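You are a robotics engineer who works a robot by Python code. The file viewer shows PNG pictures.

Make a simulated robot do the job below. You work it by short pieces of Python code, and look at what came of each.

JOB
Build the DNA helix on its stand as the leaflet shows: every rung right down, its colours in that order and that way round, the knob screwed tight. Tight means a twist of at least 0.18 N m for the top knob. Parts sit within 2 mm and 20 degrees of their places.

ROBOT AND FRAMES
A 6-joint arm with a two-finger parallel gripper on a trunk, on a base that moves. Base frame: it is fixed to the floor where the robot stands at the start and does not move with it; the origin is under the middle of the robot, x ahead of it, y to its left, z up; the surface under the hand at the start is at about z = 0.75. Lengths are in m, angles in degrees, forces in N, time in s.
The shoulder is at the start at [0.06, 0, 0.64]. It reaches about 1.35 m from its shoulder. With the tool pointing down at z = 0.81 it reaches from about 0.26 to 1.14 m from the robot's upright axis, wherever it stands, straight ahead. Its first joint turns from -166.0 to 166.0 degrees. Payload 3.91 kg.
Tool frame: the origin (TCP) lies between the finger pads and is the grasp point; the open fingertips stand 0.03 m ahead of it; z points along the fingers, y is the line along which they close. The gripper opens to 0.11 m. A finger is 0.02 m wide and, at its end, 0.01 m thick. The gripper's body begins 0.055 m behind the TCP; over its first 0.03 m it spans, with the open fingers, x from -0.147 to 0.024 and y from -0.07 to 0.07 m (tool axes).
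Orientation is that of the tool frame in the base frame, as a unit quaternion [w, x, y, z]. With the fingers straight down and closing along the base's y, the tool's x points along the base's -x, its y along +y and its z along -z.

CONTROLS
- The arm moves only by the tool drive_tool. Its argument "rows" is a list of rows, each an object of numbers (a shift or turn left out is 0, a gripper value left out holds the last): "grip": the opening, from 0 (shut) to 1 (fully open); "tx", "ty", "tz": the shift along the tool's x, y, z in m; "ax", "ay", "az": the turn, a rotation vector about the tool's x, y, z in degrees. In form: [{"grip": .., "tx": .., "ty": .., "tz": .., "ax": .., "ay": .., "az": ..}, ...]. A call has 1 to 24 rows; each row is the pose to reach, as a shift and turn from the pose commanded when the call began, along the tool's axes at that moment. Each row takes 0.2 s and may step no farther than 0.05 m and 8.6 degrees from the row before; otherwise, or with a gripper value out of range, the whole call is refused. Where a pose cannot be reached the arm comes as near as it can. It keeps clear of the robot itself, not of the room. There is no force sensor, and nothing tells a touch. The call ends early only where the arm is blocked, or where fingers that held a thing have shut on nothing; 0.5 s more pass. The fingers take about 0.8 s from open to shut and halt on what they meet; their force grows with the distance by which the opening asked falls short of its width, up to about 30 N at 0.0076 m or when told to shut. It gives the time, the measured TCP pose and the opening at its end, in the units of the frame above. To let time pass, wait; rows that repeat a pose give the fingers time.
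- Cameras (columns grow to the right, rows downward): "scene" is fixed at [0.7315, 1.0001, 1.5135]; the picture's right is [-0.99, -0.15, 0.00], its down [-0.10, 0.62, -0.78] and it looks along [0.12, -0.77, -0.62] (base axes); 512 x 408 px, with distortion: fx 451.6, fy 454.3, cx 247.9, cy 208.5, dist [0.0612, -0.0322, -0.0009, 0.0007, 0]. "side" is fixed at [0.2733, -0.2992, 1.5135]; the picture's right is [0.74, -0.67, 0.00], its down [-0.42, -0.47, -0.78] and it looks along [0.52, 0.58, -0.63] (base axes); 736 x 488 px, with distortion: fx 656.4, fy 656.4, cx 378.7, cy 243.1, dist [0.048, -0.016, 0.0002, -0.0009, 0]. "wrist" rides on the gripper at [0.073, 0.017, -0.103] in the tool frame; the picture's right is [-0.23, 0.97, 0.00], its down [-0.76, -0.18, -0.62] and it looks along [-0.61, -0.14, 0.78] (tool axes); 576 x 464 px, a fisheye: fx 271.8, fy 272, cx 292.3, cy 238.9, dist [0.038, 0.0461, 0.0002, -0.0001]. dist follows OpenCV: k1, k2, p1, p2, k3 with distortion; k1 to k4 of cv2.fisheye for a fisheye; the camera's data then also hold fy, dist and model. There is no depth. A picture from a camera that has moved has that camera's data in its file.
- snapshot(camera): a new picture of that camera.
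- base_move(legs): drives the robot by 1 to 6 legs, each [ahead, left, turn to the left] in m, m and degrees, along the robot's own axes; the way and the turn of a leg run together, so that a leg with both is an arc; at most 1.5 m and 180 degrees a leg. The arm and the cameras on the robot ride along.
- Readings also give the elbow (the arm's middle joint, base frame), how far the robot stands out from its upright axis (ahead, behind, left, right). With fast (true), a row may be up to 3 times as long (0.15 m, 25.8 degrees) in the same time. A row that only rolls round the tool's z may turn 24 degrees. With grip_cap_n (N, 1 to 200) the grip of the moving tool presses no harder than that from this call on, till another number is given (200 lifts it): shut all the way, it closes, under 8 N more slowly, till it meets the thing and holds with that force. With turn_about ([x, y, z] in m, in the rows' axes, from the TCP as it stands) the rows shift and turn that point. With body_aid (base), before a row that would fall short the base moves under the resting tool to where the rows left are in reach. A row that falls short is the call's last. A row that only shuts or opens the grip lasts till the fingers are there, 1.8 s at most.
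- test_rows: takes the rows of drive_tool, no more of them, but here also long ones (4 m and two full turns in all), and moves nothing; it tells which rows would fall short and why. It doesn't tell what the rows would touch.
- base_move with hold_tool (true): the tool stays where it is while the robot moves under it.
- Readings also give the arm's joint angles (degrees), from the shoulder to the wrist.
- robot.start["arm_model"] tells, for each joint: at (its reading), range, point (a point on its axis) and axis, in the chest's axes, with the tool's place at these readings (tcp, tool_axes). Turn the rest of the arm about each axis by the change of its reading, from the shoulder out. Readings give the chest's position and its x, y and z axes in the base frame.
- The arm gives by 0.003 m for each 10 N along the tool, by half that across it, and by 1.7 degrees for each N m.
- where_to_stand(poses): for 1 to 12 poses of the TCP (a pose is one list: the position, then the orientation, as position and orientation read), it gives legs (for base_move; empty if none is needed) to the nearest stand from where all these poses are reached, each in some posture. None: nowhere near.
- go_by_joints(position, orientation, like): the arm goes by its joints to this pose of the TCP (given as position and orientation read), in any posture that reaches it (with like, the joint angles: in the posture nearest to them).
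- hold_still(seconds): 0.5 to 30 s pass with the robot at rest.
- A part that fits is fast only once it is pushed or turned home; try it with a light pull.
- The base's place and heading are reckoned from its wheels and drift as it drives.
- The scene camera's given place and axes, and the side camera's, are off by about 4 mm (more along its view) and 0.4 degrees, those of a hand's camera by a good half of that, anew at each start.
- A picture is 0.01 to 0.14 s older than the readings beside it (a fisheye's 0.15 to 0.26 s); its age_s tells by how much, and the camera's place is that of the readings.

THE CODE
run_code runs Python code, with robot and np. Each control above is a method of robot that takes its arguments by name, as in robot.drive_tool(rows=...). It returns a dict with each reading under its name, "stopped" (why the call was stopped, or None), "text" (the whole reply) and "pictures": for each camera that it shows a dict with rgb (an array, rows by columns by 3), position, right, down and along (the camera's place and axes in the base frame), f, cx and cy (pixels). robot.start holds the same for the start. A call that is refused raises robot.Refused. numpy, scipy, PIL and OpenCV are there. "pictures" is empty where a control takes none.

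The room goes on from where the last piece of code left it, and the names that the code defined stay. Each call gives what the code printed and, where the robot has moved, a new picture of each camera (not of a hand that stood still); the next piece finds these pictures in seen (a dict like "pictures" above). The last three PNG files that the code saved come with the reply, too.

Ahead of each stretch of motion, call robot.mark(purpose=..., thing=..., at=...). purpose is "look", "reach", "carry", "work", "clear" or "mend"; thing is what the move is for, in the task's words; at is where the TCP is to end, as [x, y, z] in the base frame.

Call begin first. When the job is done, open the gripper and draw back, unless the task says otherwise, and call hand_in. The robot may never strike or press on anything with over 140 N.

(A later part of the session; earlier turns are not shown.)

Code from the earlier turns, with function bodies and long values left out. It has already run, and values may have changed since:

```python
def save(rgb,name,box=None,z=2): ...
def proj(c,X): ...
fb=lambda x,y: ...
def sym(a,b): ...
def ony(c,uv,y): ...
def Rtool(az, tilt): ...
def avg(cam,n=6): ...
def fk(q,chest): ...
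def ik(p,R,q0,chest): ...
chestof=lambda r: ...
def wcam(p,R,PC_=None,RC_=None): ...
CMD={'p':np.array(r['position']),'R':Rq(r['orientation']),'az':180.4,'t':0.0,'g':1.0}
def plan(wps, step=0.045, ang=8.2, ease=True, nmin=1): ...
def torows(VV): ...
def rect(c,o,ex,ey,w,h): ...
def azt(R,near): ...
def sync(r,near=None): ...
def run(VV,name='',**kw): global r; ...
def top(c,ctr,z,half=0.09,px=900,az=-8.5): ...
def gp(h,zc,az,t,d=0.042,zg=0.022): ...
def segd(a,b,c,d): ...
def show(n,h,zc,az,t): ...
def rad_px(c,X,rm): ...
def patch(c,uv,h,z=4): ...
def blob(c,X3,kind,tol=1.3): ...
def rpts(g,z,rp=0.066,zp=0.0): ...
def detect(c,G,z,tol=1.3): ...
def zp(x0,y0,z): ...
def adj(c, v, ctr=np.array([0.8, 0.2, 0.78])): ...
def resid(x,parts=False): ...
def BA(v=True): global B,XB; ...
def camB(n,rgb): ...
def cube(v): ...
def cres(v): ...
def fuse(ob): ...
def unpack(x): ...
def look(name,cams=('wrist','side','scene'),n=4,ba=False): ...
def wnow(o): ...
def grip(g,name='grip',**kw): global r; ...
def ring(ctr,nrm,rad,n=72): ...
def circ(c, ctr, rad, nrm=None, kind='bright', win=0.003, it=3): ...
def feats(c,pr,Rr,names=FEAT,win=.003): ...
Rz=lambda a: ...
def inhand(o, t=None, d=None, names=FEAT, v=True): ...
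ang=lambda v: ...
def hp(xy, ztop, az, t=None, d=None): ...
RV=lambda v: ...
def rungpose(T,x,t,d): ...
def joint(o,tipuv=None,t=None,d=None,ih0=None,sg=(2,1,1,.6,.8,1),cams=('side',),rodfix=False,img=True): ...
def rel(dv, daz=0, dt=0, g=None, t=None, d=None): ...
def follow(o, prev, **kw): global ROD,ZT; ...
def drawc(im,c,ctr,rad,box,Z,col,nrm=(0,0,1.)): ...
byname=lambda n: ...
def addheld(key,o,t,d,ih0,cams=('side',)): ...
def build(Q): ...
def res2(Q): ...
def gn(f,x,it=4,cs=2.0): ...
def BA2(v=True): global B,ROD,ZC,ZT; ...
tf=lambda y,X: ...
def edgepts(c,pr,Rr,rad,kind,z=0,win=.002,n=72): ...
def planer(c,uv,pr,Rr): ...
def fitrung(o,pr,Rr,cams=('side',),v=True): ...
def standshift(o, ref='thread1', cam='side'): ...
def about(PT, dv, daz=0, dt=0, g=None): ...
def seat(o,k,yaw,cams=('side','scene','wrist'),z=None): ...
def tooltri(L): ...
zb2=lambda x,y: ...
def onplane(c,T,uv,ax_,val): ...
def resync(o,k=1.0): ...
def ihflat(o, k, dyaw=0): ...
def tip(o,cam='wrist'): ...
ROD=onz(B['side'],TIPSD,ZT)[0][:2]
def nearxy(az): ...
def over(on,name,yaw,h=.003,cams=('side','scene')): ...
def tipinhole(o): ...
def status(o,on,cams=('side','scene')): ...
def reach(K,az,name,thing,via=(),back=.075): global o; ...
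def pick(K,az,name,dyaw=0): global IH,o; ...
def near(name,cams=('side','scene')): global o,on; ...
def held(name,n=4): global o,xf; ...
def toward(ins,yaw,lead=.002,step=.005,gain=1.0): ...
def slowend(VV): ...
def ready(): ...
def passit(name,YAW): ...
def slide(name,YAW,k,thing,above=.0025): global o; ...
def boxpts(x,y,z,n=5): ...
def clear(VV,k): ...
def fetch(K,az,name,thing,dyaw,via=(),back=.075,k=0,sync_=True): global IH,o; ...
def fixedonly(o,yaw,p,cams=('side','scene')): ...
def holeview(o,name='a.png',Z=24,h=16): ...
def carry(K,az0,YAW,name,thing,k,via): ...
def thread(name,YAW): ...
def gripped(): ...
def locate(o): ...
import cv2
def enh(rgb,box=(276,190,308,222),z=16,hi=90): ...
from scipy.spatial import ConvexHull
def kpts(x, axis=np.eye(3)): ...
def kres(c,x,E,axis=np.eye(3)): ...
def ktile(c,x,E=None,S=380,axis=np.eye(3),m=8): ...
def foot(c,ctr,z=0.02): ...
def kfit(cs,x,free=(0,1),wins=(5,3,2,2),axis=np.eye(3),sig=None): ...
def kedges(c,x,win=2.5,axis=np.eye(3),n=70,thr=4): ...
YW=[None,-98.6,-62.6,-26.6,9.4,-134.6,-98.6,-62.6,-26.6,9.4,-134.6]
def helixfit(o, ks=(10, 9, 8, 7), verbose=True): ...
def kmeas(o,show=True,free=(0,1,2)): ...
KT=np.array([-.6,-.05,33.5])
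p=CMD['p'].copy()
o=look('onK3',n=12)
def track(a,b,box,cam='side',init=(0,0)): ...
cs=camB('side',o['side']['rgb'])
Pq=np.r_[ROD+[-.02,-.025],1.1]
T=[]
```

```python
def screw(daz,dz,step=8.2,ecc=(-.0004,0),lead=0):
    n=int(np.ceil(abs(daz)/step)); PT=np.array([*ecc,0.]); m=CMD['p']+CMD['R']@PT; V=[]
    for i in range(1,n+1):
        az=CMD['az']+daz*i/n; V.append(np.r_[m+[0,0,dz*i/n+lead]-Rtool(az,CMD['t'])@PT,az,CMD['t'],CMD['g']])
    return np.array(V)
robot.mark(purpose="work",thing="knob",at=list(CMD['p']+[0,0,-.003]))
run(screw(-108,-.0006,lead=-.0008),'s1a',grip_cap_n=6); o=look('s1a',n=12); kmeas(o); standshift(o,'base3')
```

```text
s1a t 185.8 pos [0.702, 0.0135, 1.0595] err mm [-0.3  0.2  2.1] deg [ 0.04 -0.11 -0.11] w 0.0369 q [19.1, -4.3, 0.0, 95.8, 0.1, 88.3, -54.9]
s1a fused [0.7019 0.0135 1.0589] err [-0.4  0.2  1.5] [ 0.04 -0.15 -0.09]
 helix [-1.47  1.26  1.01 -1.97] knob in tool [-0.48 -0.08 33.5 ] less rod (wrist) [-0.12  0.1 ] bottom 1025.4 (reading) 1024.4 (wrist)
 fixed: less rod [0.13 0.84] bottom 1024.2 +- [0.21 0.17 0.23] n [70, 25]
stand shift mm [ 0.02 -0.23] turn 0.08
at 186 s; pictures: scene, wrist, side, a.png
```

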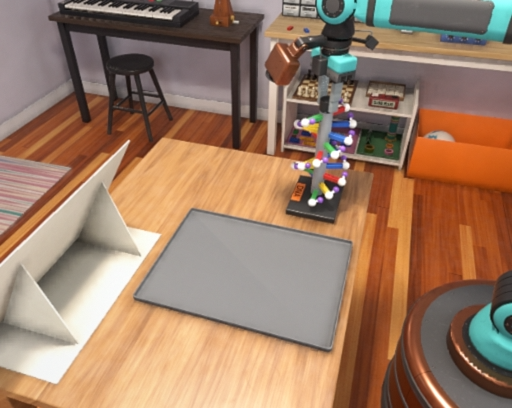

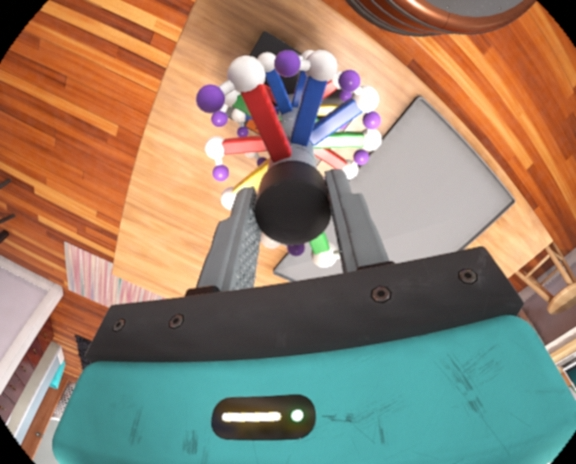

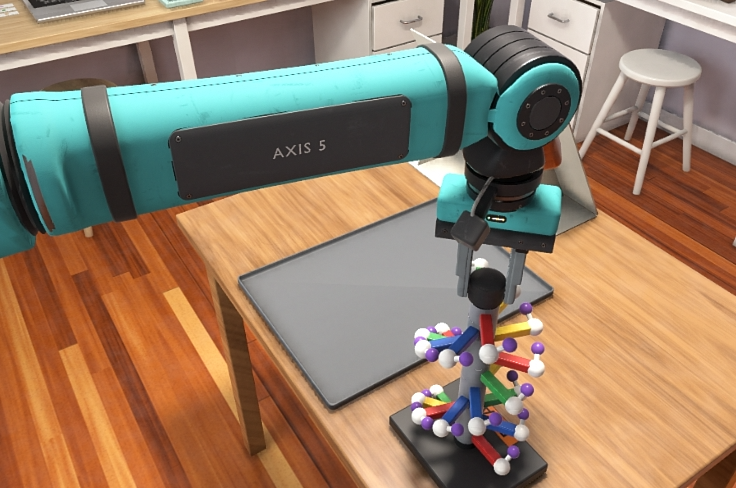

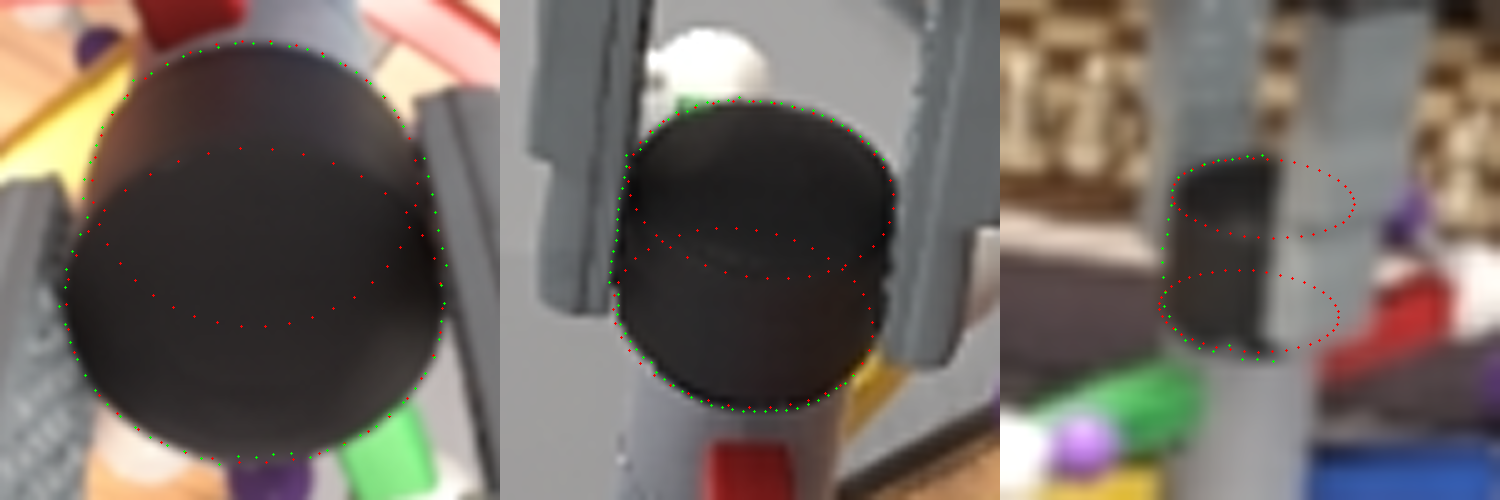

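```python
def kz(o,show=False):
    # the knob's height by the side camera (top and bottom outlines), and the top rungs' turn
    cc=camB('side',o['side']['rgb']); T=o['T']; x=np.r_[704.15,13.2,o['kf'][2] if 'kf' in o else KZ[-1],25,18.55,2.5]; w=o['w']/2
    for win in (2.5,1.8):
        E=kedges(cc,x,win,thr=9,n=160); ok=abs(E[1][:,1])>.6
        for s in (-1,1):
            P=np.array([[a,s*b,z] for a in(-.0125,.0125) for b in (w-.001,w+.014) for z in(-.06,.032)]); X=T[0]+P@T[1].T+[.002,-.0005,0]
            if s*(np.array(cc['position'])-T[0])@T[1][:,1]>0: Hq=ConvexHull(proj(cc,X)).equations; ok&=(E[0]@Hq[:,:2].T+Hq[:,2]).max(1)>0
        r0=kres(cc,x,E); J=kres(cc,x+[0,0,1,0,0,0],E)-r0; z=x[2]-r0/J; up=ok&(E[1][:,1]<0); dn=ok&(E[1][:,1]>0)
        x[2]=np.median(z[ok])
    print(' knob z by top edge %.2f (%d), bottom edge %.2f (%d)'%(np.median(z[up]),up.sum(),np.median(z[dn]) if dn.any() else 0,dn.sum())); KZ.append(x[2]); return x[2]
KZ=[]; kz(byname('onK3')); kz(o); seat(o,10,YW[10],('side','scene'))
run(screw(-218,-.0007,step=8.4),'s1b',grip_cap_n=6); o=look('s1b',n=12); kmeas(o); kz(o); standshift(o,'base3'); seat(o,10,YW[10],('side','scene'));
```

```text
knob z by top edge 1024.69 (15), bottom edge 1025.78 (11)
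 knob z by top edge 1024.47 (45), bottom edge 1023.69 (43)
rung 10 {'side': ['pf'], 'scene': ['pf', 'pn']} xy [704.1  12.6] top 1020.4 +-0.3 less k*24: 780.4 yaw -134.8 rms 0.7
Traceback (most recent call last):
  File "code106", line 13, in <module>
    run(screw(-218,-.0007,step=8.4),'s1b',grip_cap_n=6); o=look('s1b',n=12); kmeas(o); kz(o); standshift(o,'base3'); seat(o,10,YW[10],('side','scene'));
    ~~~^^^^^^^^^^^^^^^^^^^^^^^^^^^^^^^^^^^^^^^^^^^^^^^^
  File "code9", line 13, in run
    if 'would fall short: row' in tt: raise RuntimeError('not moved: '+tt)
                                      ^^^^^^^^^^^^^^^^^^^^^^^^^^^^^^^^^^^^
RuntimeError: not moved: would fall short: row 22, 23, 24 (row 22: joint 6 at its end (1 is at the shoulder); short by 0.001 m and 57.0 degrees; another posture of the arm reaches the last pose; with body_aid the robot looks for a place from which the rows are in reach)
at 186 s; pictures: scene, wrist, side
```

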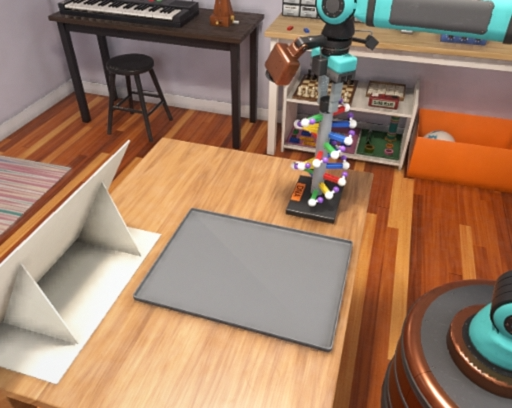

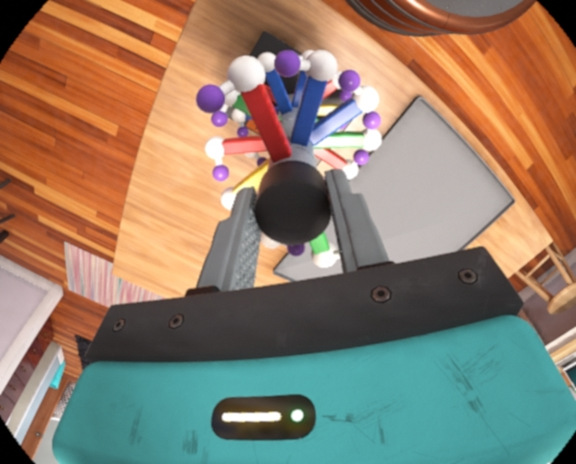

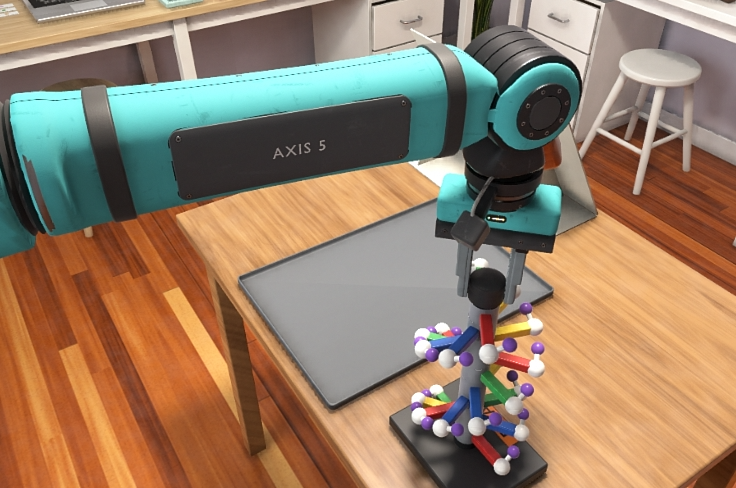

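```python
_torows=torows
def torows(VV):
    rows=_torows(VV)
    if abs(CMD['t'])<1e-6 and abs(np.array(VV)[:,4]).max()<1e-6:
        for w,v in zip(rows,VV): w.update(ax=0.,ay=0.,az=float(CMD['az']-v[3]))
    return rows
try: run(screw(-218,-.0007,step=13),'s1b',grip_cap_n=6)
except robot.Refused as e:
    print('refused',e); run(screw(-204,-.0007,step=8.55),'s1b',grip_cap_n=6)
o=look('s1b',n=12); kmeas(o); kz(o); standshift(o,'base3'); seat(o,10,YW[10],('side','scene'));
```

```text
s1b t 189.6 pos [0.7027, 0.0141, 1.0582] err mm [-0.3  0.6  1.5] deg [-0.34  0.12 -0.06] w 0.0369 q [18.9, -4.2, 0.0, 95.8, -0.3, 88.2, 163.2]
s1b fused [0.7023 0.0147 1.0579] err [-0.7  1.1  1.2] [-0.34  0.1  -0.01]
 helix [-2.5   2.24  0.49 -1.98] knob in tool [-0.78 -0.1  33.5 ] less rod (wrist) [-0.03 -0.05] bottom 1024.4 (reading) 1023.9 (wrist)
 fixed: less rod [0.43 0.82] bottom 1023.7 +- [0.23 0.24 0.29] n [42, 24]
 knob z by top edge 1023.92 (21), bottom edge 1023.76 (26)
stand shift mm [-0.01 -0.11] turn 0.08
rung 10 {'side': ['pf'], 'scene': ['pf', 'pn']} xy [704.1  12.5] top 1020.5 +-0.3 less k*24: 780.5 yaw -134.6 rms 0.5
at 190 s; pictures: scene, wrist, side, a.png
```

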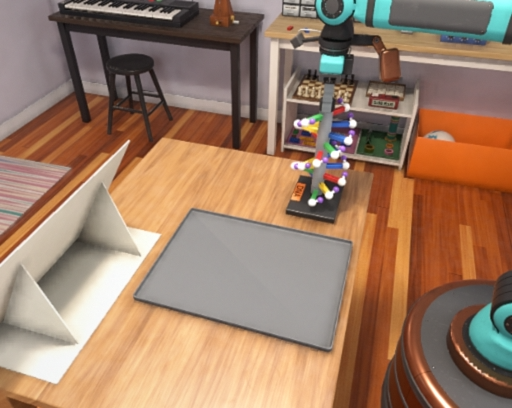

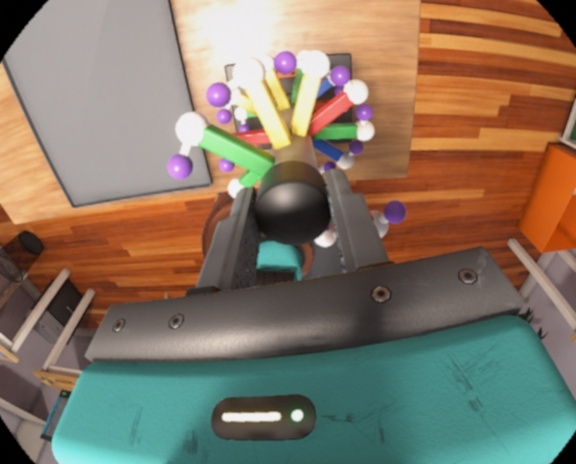

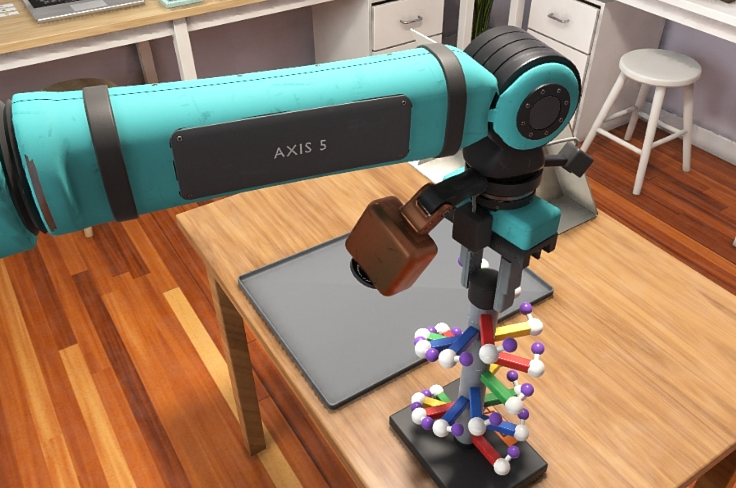

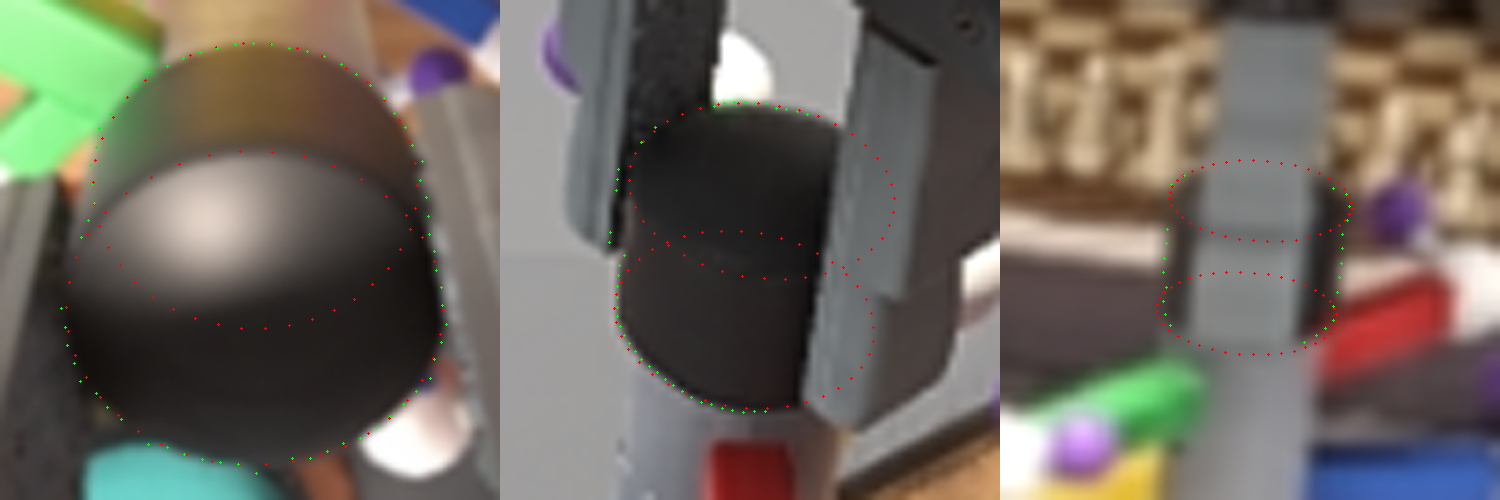

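```python
def rewind(name,az=-36,dz=.001,g=.42,xy=None):
    n=int(np.ceil(abs(az-CMD['az'])/22)); p=CMD['p'].copy(); p1=p+[0,0,dz]
    if xy is not None: p1[:2]=xy
    V=[np.r_[p,CMD['az'],0,g]]+[np.r_[p+(p1-p)*i/n,CMD['az']+(az-CMD['az'])*i/n,0,g] for i in range(1,n+1)]
    run(np.array(V),name)
robot.mark(purpose="work",thing="knob",at=list(CMD['p']))
rewind('w1',xy=[.7027,.0134]); o=look('w1',n=12); KT[2]=(o['T'][0][2]*1e3-.6-KZ[-1]); kmeas(o); kz(o); standshift(o,'base3'); print(KT)
```

```text
w1 t 193.8 pos [0.7013, 0.0145, 1.0557] err mm [-1.4  1.1 -2. ] deg [-0.11  0.04 -0.  ] w 0.0457 q [19.1, -4.2, 0.0, 96.0, 0.0, 88.1, -163.0]
w1 fused [0.701  0.014  1.0559] err [-1.7  0.6 -1.8] [-0.06  0.03  0.  ]
 helix [-2.53  2.25 -0.46 -0.04] knob in tool [ 0.72 -0.53 31.52] less rod (wrist) [ 0.36 -0.63] bottom 1024.4 (reading) 1024.9 (wrist)
 fixed: less rod [0.38 0.42] bottom 1023.9 +- [0.23 0.2  0.25] n [34, 23]
 knob z by top edge 1023.47 (12), bottom edge 1024.90 (12)
stand shift mm [ 0.01 -0.11] turn 0.06
[-0.6    -0.05   31.5191]
at 194 s; pictures: scene, wrist, side, a.png
```

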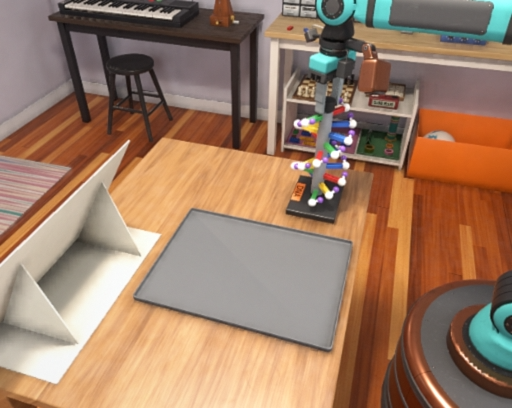

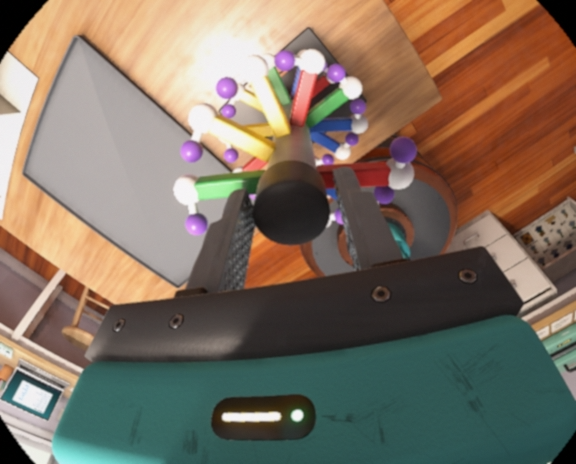

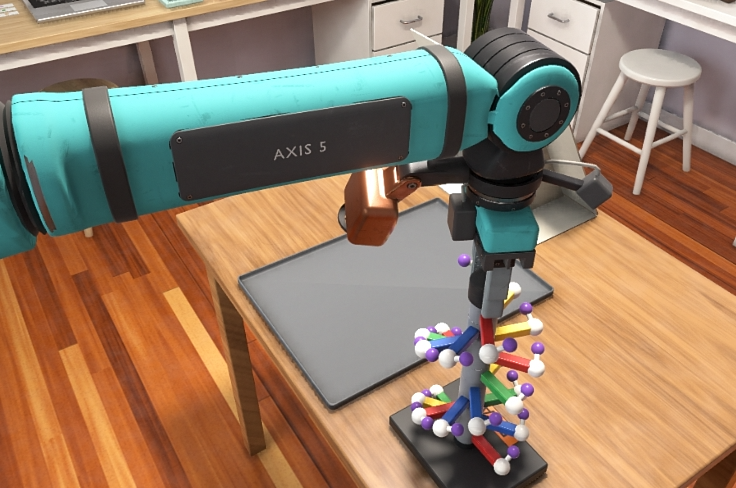

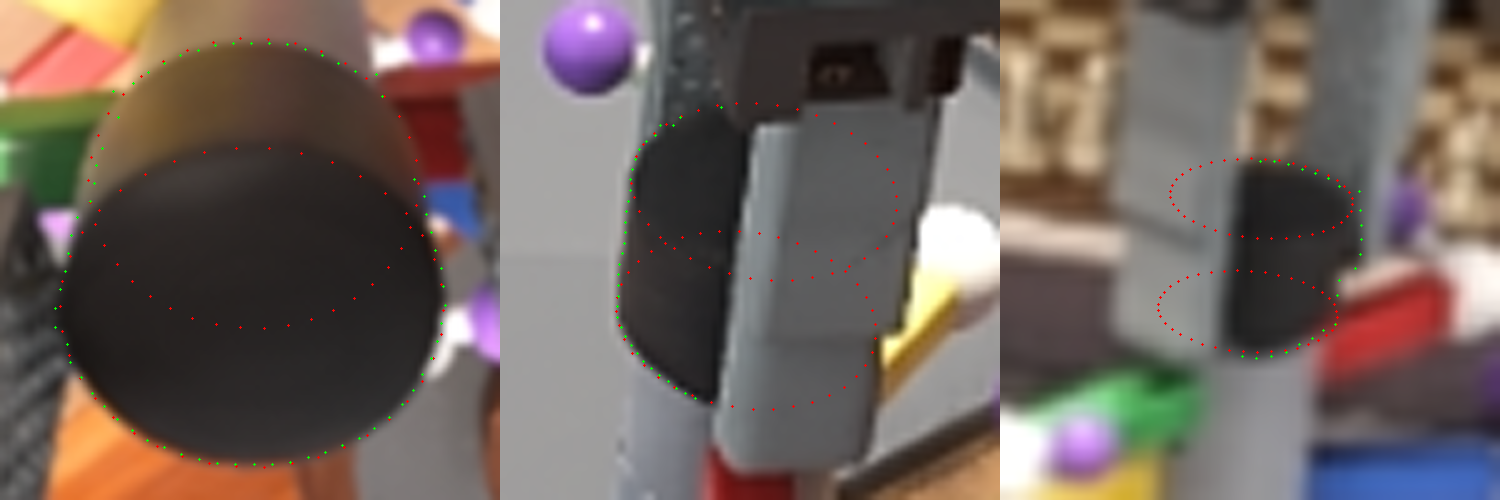

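```python
def sturn(o,ref='base3',cam='side'):
    c0=camB(cam,byname(ref)[cam]['rgb']); c1=camB(cam,o[cam]['rgb'])
    A=top(c0,B['P','col'],.768,.1,400,0)[...,0].astype(np.float32); C=top(c1,B['P','col'],.768,.1,400,0)[...,0].astype(np.float32)
    cc,M=cv2.findTransformECC(A,C,np.eye(2,3,dtype=np.float32),cv2.MOTION_EUCLIDEAN,(3,100,1e-6),None,5)
    d=(M@[199.5,199.5,1]-199.5)*[.5,-.5]; a=-np.degrees(np.arctan2(M[1,0],M[0,0])); print(' stand shift',d.round(2),'turn %.2f cc %.3f'%(a,cc)); return d,a,cc
def regrip(cap,d=(0,0,0)):
    p=CMD['p']+np.array(d); V=[np.r_[p,CMD['az'],0,0]]*(2 if np.any(d) else 1); run(np.array(V),'regrip',grip_cap_n=cap)
def stroke(name,daz,cap,step=15,pitch=.00125,lead=0):
    global o
    run(screw(daz,pitch*daz/360,step=step,ecc=(0,0),lead=lead),name,grip_cap_n=cap); o=look(name,n=10); kz(o); d,a,cc=sturn(o)
    assert abs(a)<1.5 and np.hypot(*d)<2 and cc>.85,'stand moved'
regrip(4,(.0008,0,0))
stroke('s2a',-108,4); seat(o,10,YW[10],('side','scene'))
stroke('s2b',-218,4); seat(o,10,YW[10],('side','scene')); kmeas(o);
```

```text
regrip t 195.0 pos [0.7018, 0.0147, 1.0554] err mm [-1.7  1.3 -2.3] deg [-0.    0.36  0.11] w 0.0375 q [19.0, -4.1, 0.0, 95.9, 0.0, 88.3, -163.1]
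s2a t 197.2 pos [0.7017, 0.0145, 1.0547] err mm [-1.8  1.1 -2.6] deg [-0.03  0.47 -0.36] w 0.0375 q [19.0, -4.0, 0.0, 95.8, -0.1, 88.4, -54.6]
s2a fused [0.7024 0.0139 1.0553] err [-1.1  0.5 -2. ] [-0.04  0.42 -0.34]
 knob z by top edge 1024.00 (45), bottom edge 1024.00 (43)
 stand shift [ 0.2  -0.21] turn 0.01 cc 0.911
rung 10 {'side': ['pf'], 'scene': ['pf', 'pn']} xy [704.3  12.5] top 1020.6 +-0.3 less k*24: 780.6 yaw -134.6 rms 0.7
s2b t 200.6 pos [0.7029, 0.0141, 1.0549] err mm [-0.6  0.7 -1.7] deg [-0.11  0.35 -0.18] w 0.0375 q [18.9, -4.0, 0.0, 96.0, -0.2, 88.3, 163.4]
s2b fused [0.7028 0.0141 1.055 ] err [-0.7  0.7 -1.5] [-0.05  0.4  -0.23]
 knob z by top edge 1022.87 (19), bottom edge 1023.92 (27)
 stand shift [ 0.   -0.09] turn 0.07 cc 0.945
rung 10 {'side': ['pf'], 'scene': ['pf', 'pn']} xy [704.2  12.6] top 1020.3 +-0.3 less k*24: 780.3 yaw -134.6 rms 0.4
 helix [-1.75  1.96  0.01 -1.8 ] knob in tool [ 0.22  0.06 31.51] less rod (wrist) [ 0.56 -0.34] bottom 1023.5 (reading) 1023.5 (wrist)
 fixed: less rod [0.7 0.1] bottom 1023.1 +- [0.23 0.24 0.29] n [42, 24]
at 201 s; pictures: scene, wrist, side, a.png
```

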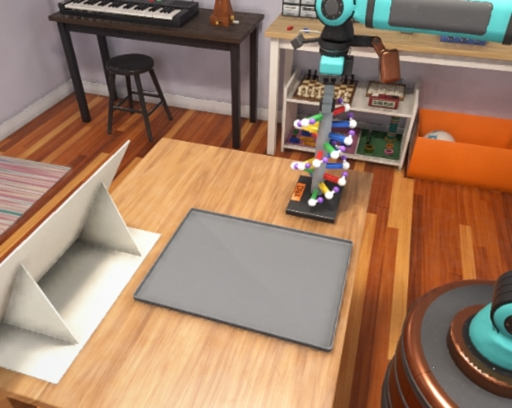

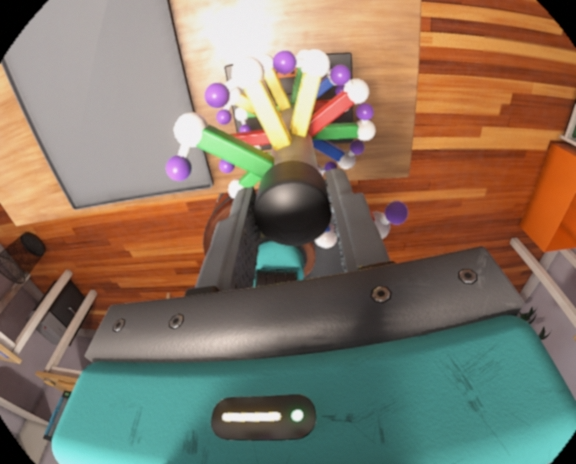

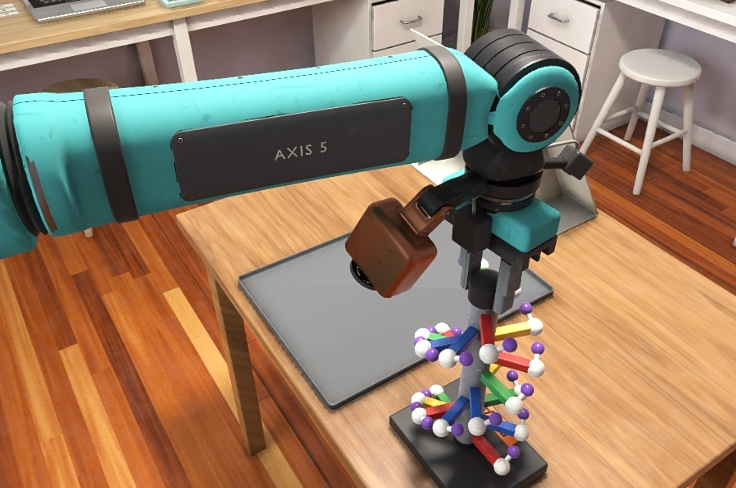

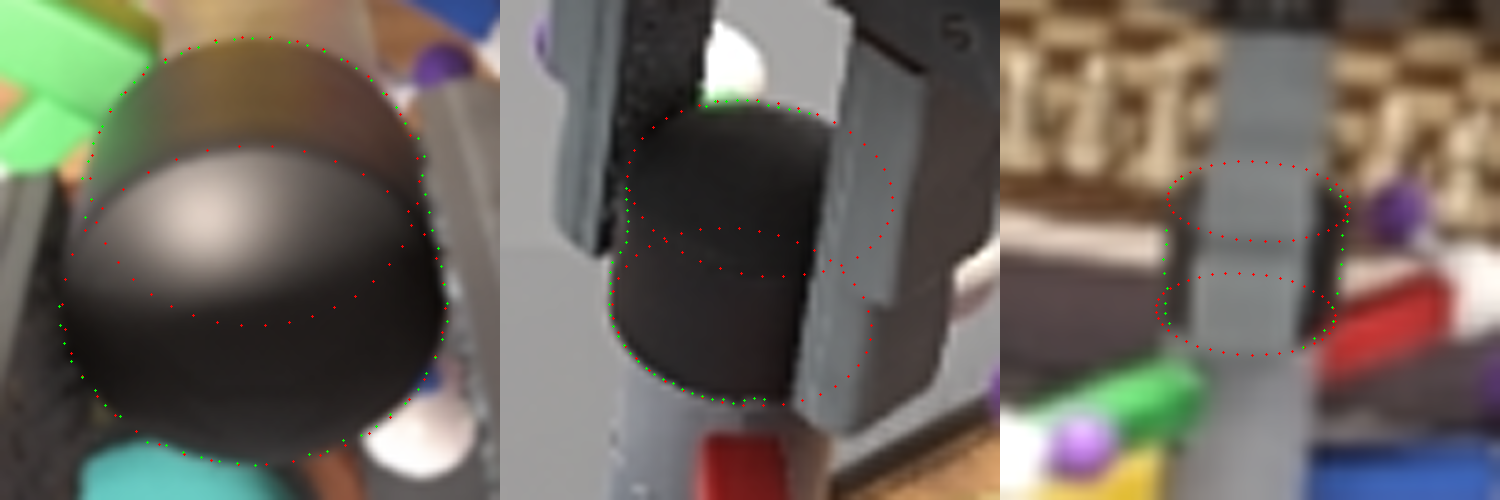

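```python
def cmp(names,cam='side',box=(464,262,510,322),Z=8,g=.55):
    T=[]
    for n in names:
        a=byname(n); im=cv2.resize(np.ascontiguousarray(a[cam]['rgb'][box[1]:box[3],box[0]:box[2]]),None,fx=Z,fy=Z,interpolation=cv2.INTER_CUBIC); im=((im/255.)**g*255).astype(np.uint8); cv2.putText(im,n,(4,16),0,.6,(255,255,0),2); T.append(im)
    return np.hstack(T)
N=['s1a','s2a','s1b','s2b']
save(np.vstack([cmp(N),cmp(N,'scene',(315,92,338,122),16)]),'a.png',z=1)
for n in ['base3','onK3','s1a','s1b','w1','s2a','s2b']:
    a=byname(n)['side']['rgb'].astype(float).mean(2); print('%5s'%n,a[264:273,490:494].mean(1).round(),a[304:314,482:487].mean(1).round())
for a,b in (('s1a','s2a'),('s1b','s2b'),('onK3','w1')): print(a,b,'red arm/ball',track(byname(a),byname(b),(476,312,520,366)))
```

```text
base3 [165. 165. 165. 165. 165. 165. 165. 166. 169.] [181. 228. 237. 239. 245. 223. 122.  96.  99. 107.]
 onK3 [48. 47. 47. 47. 67. 94. 92. 92. 91.] [118. 117. 118. 118. 117. 116. 114. 109. 100.  77.]
  s1a [165. 166. 167. 165. 115.  61.  46.  44.  40.] [38. 37. 37. 37. 27. 44. 83. 82. 82. 78.]
  s1b [165. 165. 166. 168. 148.  90.  59.  50.  47.] [37. 37. 37. 37. 31. 43. 86. 88. 87. 81.]
   w1 [ 47.  48.  45.  46.  52.  52.  70. 105. 101.] [126. 129. 128. 131. 127. 124. 122. 122. 123. 123.]
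  s2a [165. 166. 166. 169. 144.  79.  51.  46.  42.] [ 36.  37.  37.  36.  38.  77. 100.  95.  96.  82.]
  s2b [165. 165. 166. 166. 168. 135.  80.  60.  51.] [36. 36. 36. 35. 34. 62. 92. 89. 89. 81.]
s1a s2a red arm/ball (array([ 0.4272, -0.2432]), 0.997)
s1b s2b red arm/ball (array([0.0253, 0.0159]), 0.998)
onK3 w1 red arm/ball (array([0.0539, 0.0747]), 0.981)
at 201 s; pictures: a.png
```

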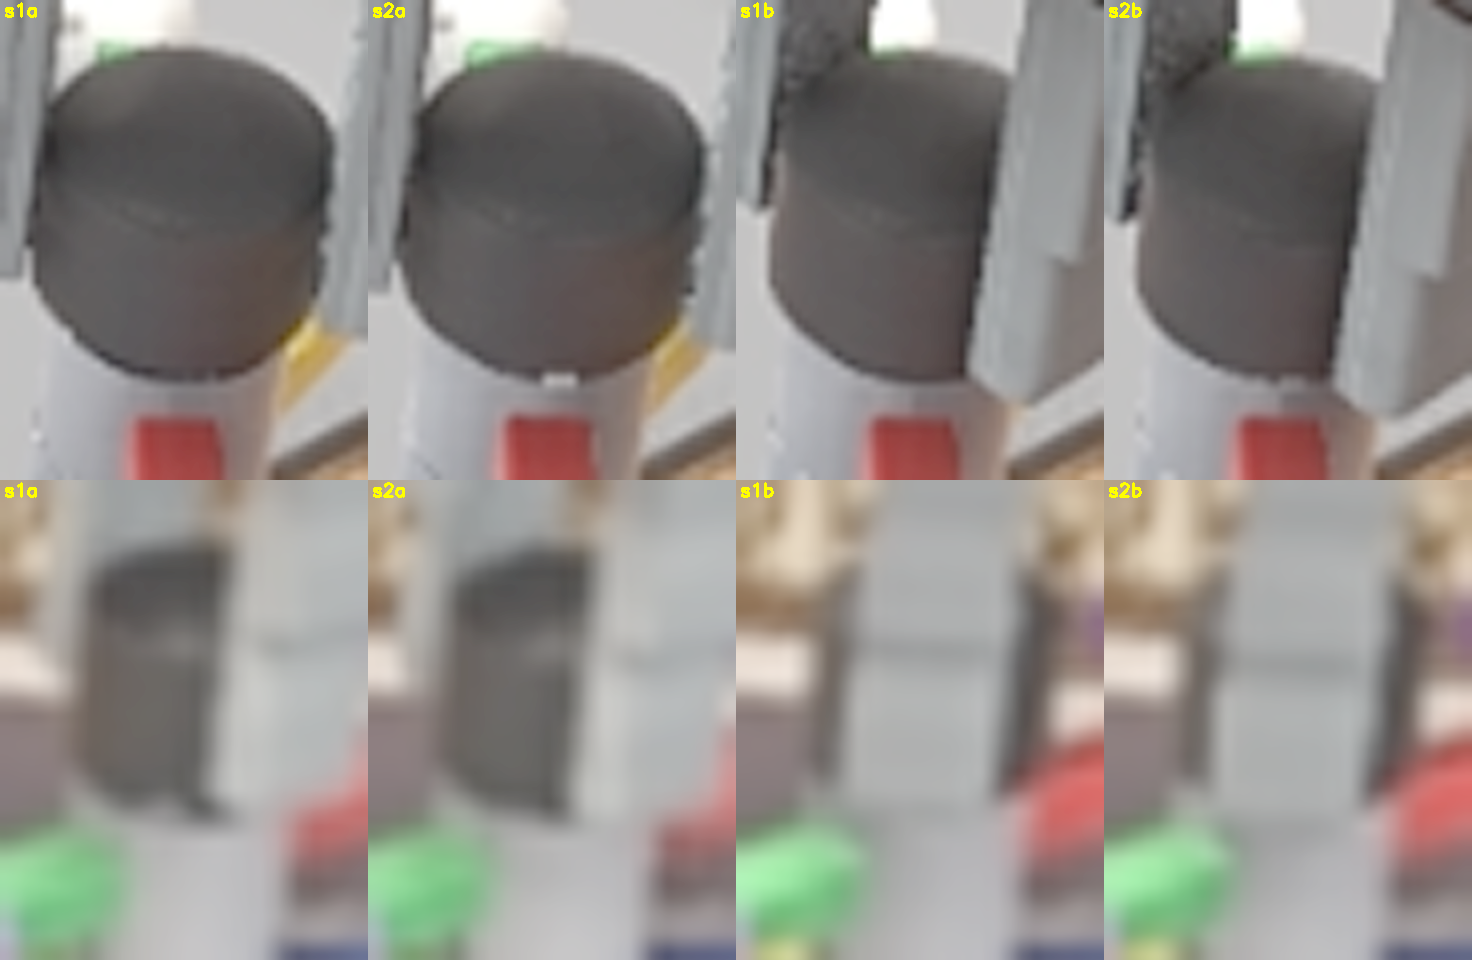

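```python
def edge(n):
    a=byname(n)['side']['rgb'].astype(float).mean(2); print('%5s'%n,a[264:274,490:494].mean(1).round(),a[304:314,482:487].mean(1).round(),'helix',track(byname('s1b'),byname(n),(476,316,520,366)))
rewind('w2',dz=.0003); o=look('w2',n=10); kz(o); kmeas(o,False)
regrip(4)
stroke('s3a',-108,4); edge('s2a'); edge('s3a')
N=['s1a','s2a','s2b','s3a']; save(np.vstack([cmp(N),cmp(N,'scene',(315,92,338,122),16)]),'a.png',z=1)
```

```text
w2 t 204.6 pos [0.7027, 0.0148, 1.0558] err mm [-0.8  1.4 -1.1] deg [ 0.11 -0.04  0.36] w 0.0465 q [19.0, -4.1, 0.0, 95.9, 0.0, 88.1, -163.2]
w2 fused [0.7031 0.015  1.0561] err [-0.4  1.6 -0.7] [ 0.09 -0.01  0.38]
 knob z by top edge 1022.99 (16), bottom edge 1024.02 (13)
 helix [-1.49  2.84  0.31  1.49] knob in tool [ 0.32  0.51 31.52] less rod (wrist) [ 0.52 -0.82] bottom 1024.6 (reading) 1024.3 (wrist)
 fixed: less rod [0.66 0.65] bottom 1023.0 +- [0.22 0.19 0.24] n [37, 24]
regrip t 205.6 pos [0.7023, 0.0145, 1.0562] err mm [-1.2  1.1 -0.7] deg [0.18 0.18 0.11] w 0.0378 q [19.0, -4.1, 0.0, 95.9, -0.1, 88.3, -163.0]
s3a t 207.7 pos [0.7025, 0.0146, 1.0555] err mm [-1.   1.2 -1. ] deg [ 0.19  0.54 -0.25] w 0.0378 q [19.0, -4.0, 0.0, 95.8, 0.0, 88.5, -54.7]
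s3a fused [0.7027 0.0147 1.0557] err [-0.8  1.3 -0.8] [ 0.17  0.51 -0.22]
 knob z by top edge 1022.44 (45), bottom edge 1023.26 (42)
 stand shift [ 0.04 -0.22] turn 0.05 cc 0.912
  s2a [165. 166. 166. 169. 144.  79.  51.  46.  42.  38.] [ 36.  37.  37.  36.  38.  77. 100.  95.  96.  82.] helix (array([ 0.3849, -0.3406]), 0.959)
  s3a [165. 165. 165. 166. 169. 145.  76.  51.  46.  42.] [37. 36. 36. 36. 34. 50. 88. 93. 93. 85.] helix (array([ 0.0783, -0.1807]), 0.953)
at 208 s; pictures: scene, wrist, side, a.png
```

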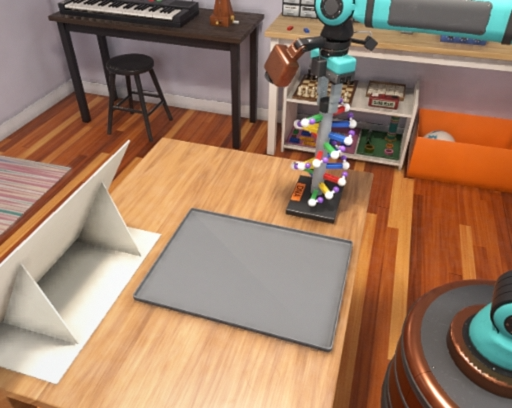

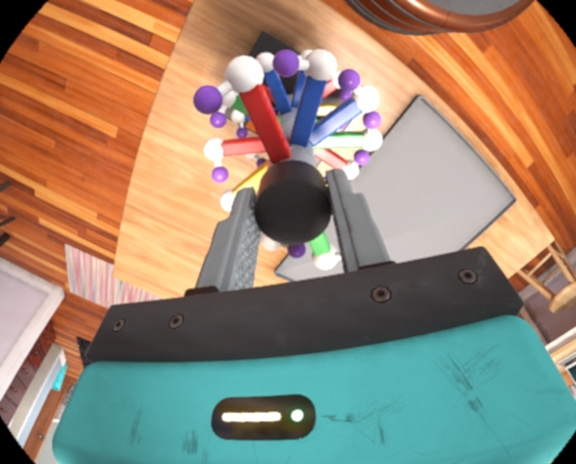

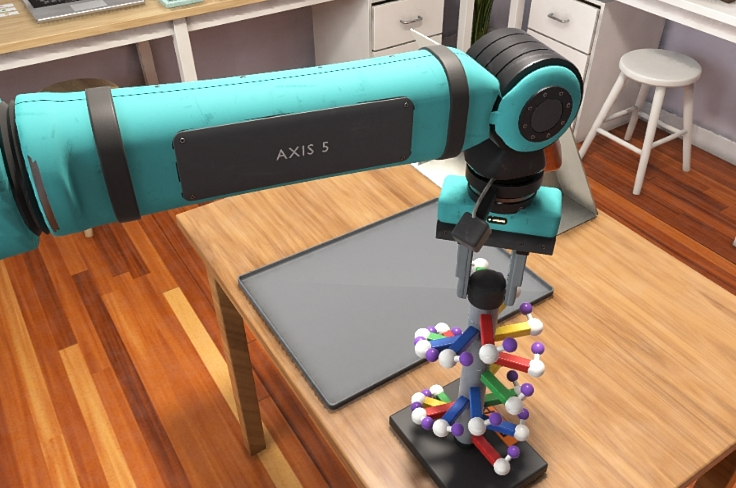

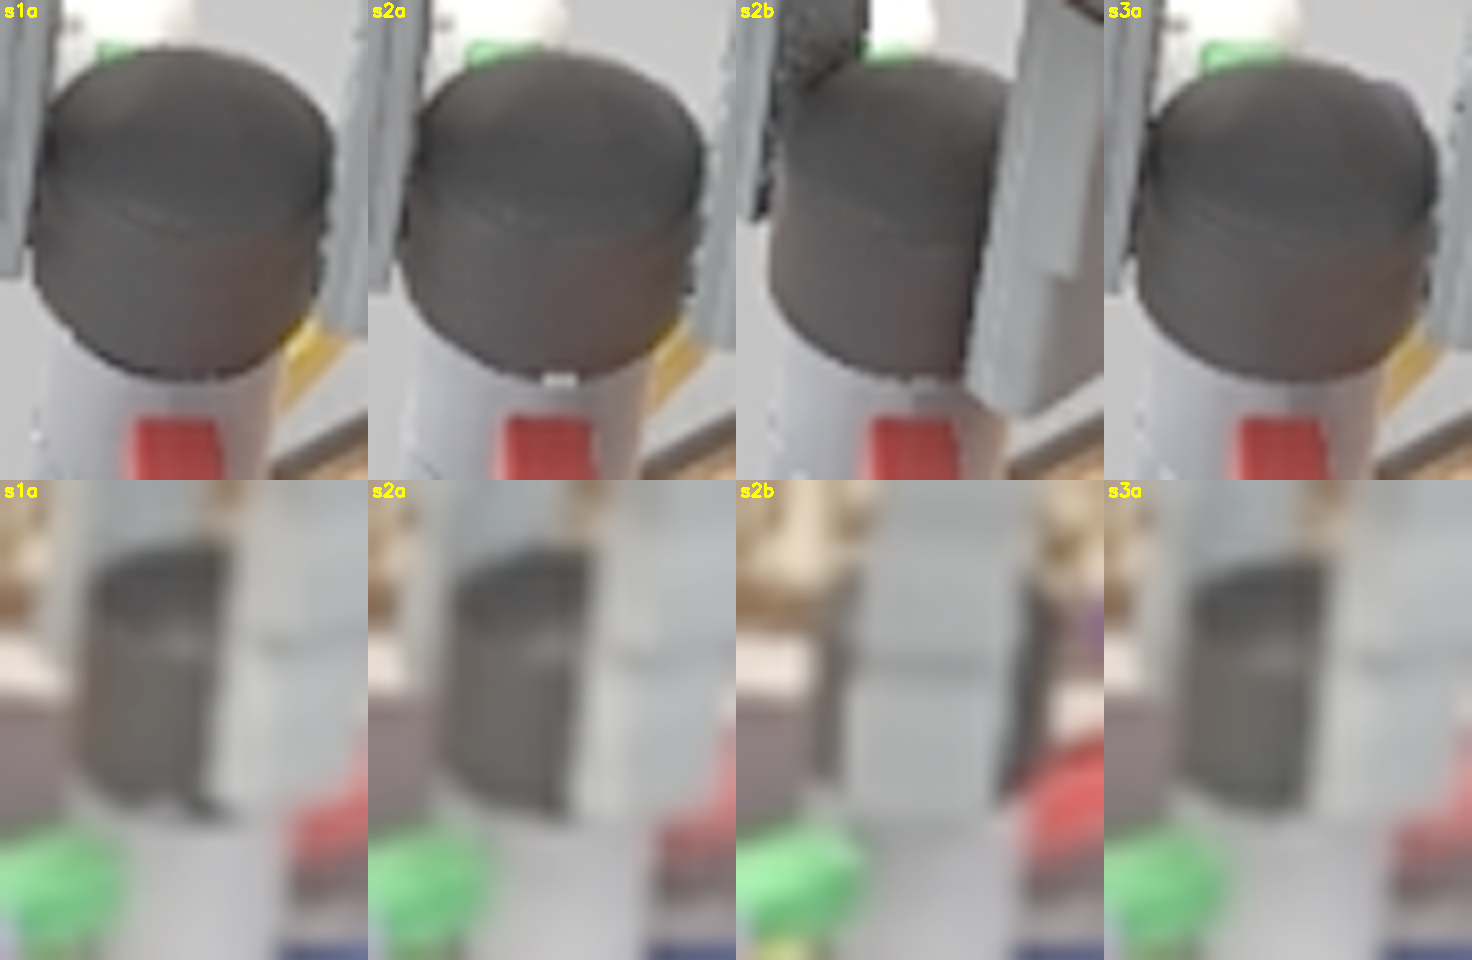

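```python
stroke('s3b',-218,4); edge('s2b'); edge('s3b'); seat(o,10,YW[10],('side','scene'))
N=['s1b','s2b','s3a','s3b']; save(np.vstack([cmp(N),cmp(N,'scene',(315,92,338,122),16)]),'a.png',z=1)
```

```text
s3b t 211.3 pos [0.7034, 0.0137, 1.0544] err mm [-0.1  0.3 -1.3] deg [-0.23  0.12 -0.06] w 0.0378 q [18.9, -4.2, 0.0, 96.1, -0.2, 87.9, 163.3]
s3b fused [0.7032 0.0138 1.0543] err [-0.3  0.4 -1.4] [-0.16  0.08 -0.1 ]
 knob z by top edge 1021.46 (20), bottom edge 1022.64 (28)
 stand shift [0.11 0.03] turn 0.05 cc 0.943
  s2b [165. 165. 166. 166. 168. 135.  80.  60.  51.  47.] [36. 36. 36. 35. 34. 62. 92. 89. 89. 81.] helix (array([ 0.0304, -0.0249]), 0.999)
  s3b [165. 165. 165. 166. 167. 170. 122.  70.  54.  50.] [36. 36. 35. 35. 35. 34. 67. 89. 89. 72.] helix (array([ 0.0624, -0.268 ]), 0.997)
rung 10 {'side': ['pf'], 'scene': ['pf', 'pn']} xy [704.1  12.6] top 1021.0 +-0.3 less k*24: 781.0 yaw -134.6 rms 0.3
at 211 s; pictures: scene, wrist, side, a.png
```

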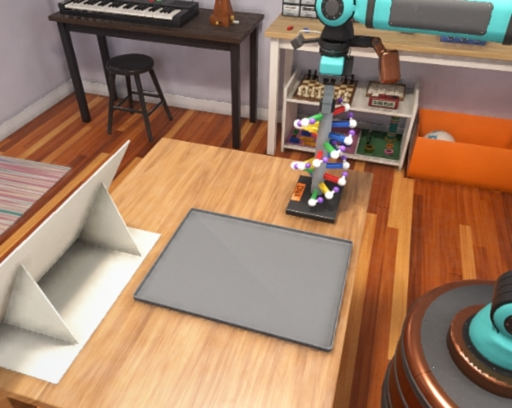

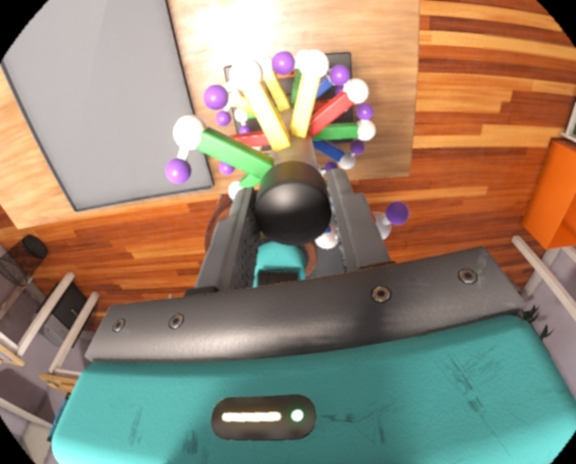

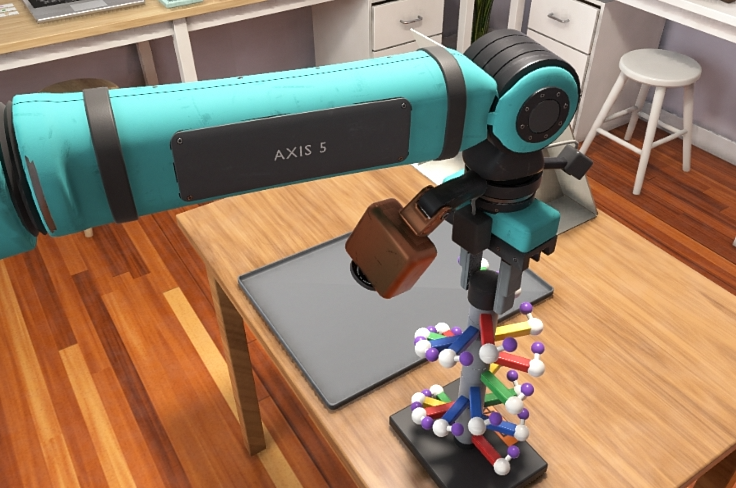

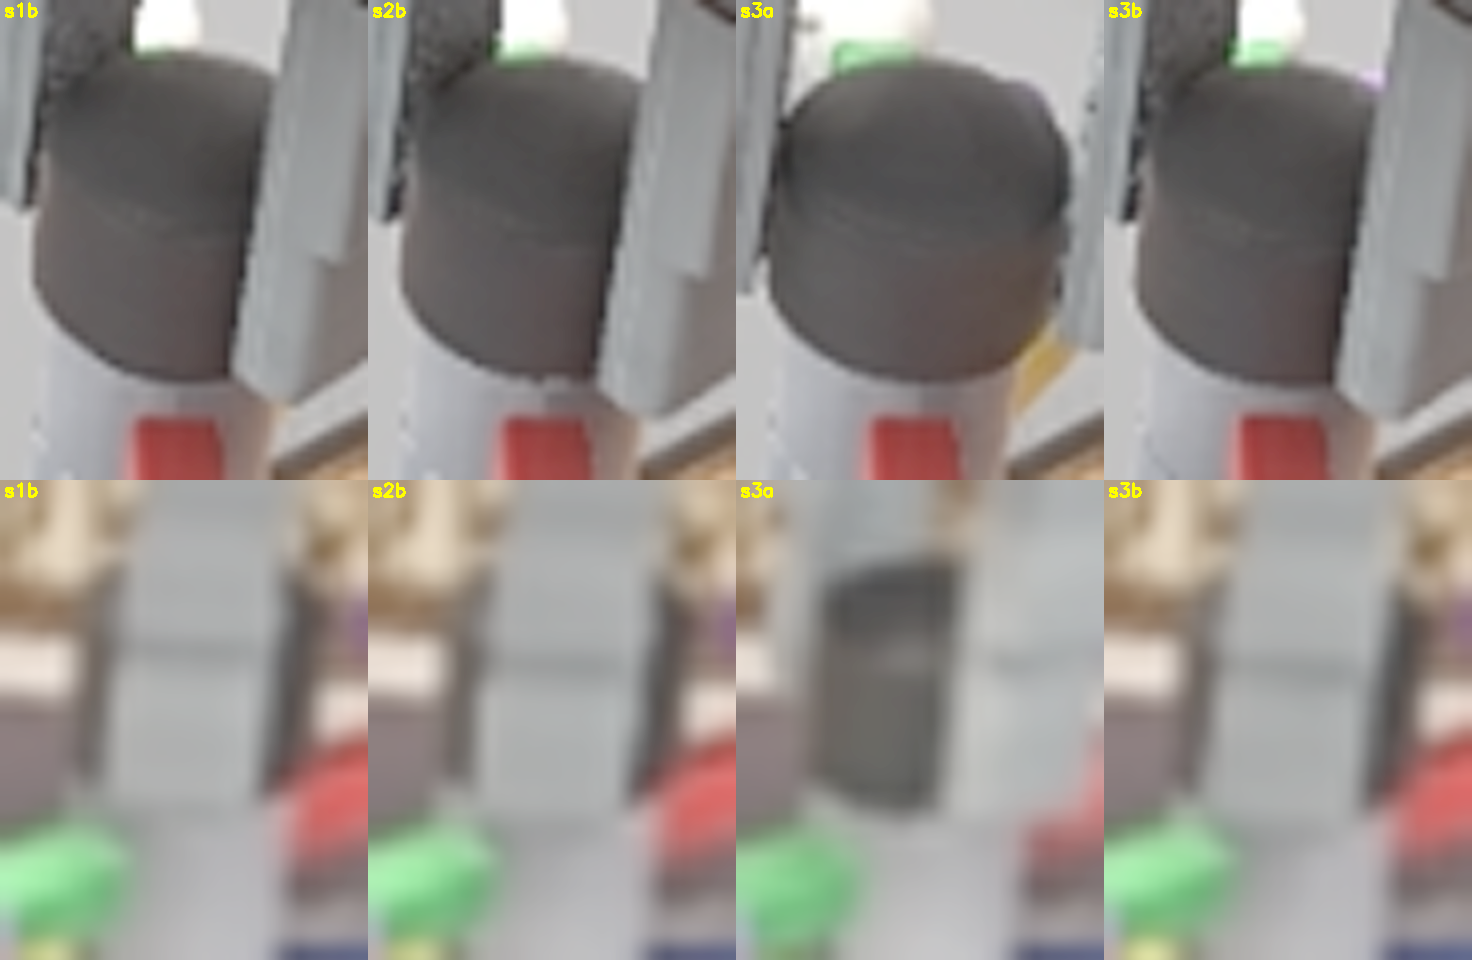

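```python
robot.mark(purpose="work",thing="knob",at=list(CMD['p']))
rewind('w3',dz=.0); o=look('w3',n=10); kz(o); kmeas(o,False); edge('w2'); edge('w3')
regrip(4)
stroke('s4a',-108,4); edge('s3a'); edge('s3b'); edge('s4a'); seat(o,10,YW[10],('side','scene'))
N=['s2a','s3a','s3b','s4a']; save(np.vstack([cmp(N),cmp(N,'scene',(315,92,338,122),16)]),'a.png',z=1)
```

```text
w3 t 215.2 pos [0.7033, 0.0139, 1.0541] err mm [-0.2  0.5 -1.6] deg [ 0.   -0.    0.25] w 0.0458 q [19.0, -4.2, 0.0, 96.2, 0.0, 87.8, -163.1]
w3 fused [0.7033 0.0141 1.0547] err [-0.2  0.7 -1. ] [ 0.01 -0.01  0.3 ]
 knob z by top edge 1021.44 (16), bottom edge 1022.90 (13)
 helix [-1.07  2.26  1.27  2.43] knob in tool [ 0.15  0.26 31.52] less rod (wrist) [ 0.29 -0.87] bottom 1023.2 (reading) 1021.9 (wrist)
 fixed: less rod [0.22 0.32] bottom 1022.4 +- [0.23 0.2  0.25] n [36, 24]
   w2 [ 49.  48.  48.  49.  50.  50.  94. 105. 101. 100.] [121. 121. 125. 126. 126. 126. 124. 124. 124. 124.] helix (array([ 0.0387, -0.0528]), 0.988)
   w3 [ 49.  50.  47.  48.  47.  50.  52.  56.  98. 101.] [119. 119. 125. 128. 129. 129. 125. 123. 121. 121.] helix (array([ 0.106 , -0.2997]), 0.981)
regrip t 216.2 pos [0.7034, 0.0133, 1.0547] err mm [-0.1 -0.1 -1. ] deg [-0.07  0.14  0.11] w 0.0375 q [19.0, -4.1, 0.0, 96.0, 0.0, 88.0, -163.1]
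s4a t 218.3 pos [0.702, 0.0143, 1.0545] err mm [-1.5  0.9 -0.9] deg [ 0.18  0.18 -0.36] w 0.0375 q [19.1, -4.1, 0.0, 96.1, 0.0, 88.1, -54.6]
s4a fused [0.7019 0.0145 1.0544] err [-1.6  1.1 -1. ] [ 0.14  0.21 -0.34]
 knob z by top edge 1021.17 (41), bottom edge 1022.09 (41)
 stand shift [ 0.15 -0.11] turn 0.05 cc 0.912
  s3a [165. 165. 165. 166. 169. 145.  76.  51.  46.  42.] [37. 36. 36. 36. 34. 50. 88. 93. 93. 85.] helix (array([ 0.0783, -0.1807]), 0.953)
  s3b [165. 165. 165. 166. 167. 170. 122.  70.  54.  50.] [36. 36. 35. 35. 35. 34. 67. 89. 89. 72.] helix (array([ 0.0624, -0.268 ]), 0.997)
  s4a [165. 165. 165. 166. 167. 171. 131.  66.  48.  44.] [36. 36. 35. 35. 34. 32. 55. 90. 90. 72.] helix (array([ 0.124 , -0.4124]), 0.959)
rung 10 {'side': ['pf'], 'scene': ['pf', 'pn']} xy [704.1  12.5] top 1021.1 +-0.3 less k*24: 781.1 yaw -134.7 rms 0.7
at 218 s; pictures: scene, wrist, side, a.png
```

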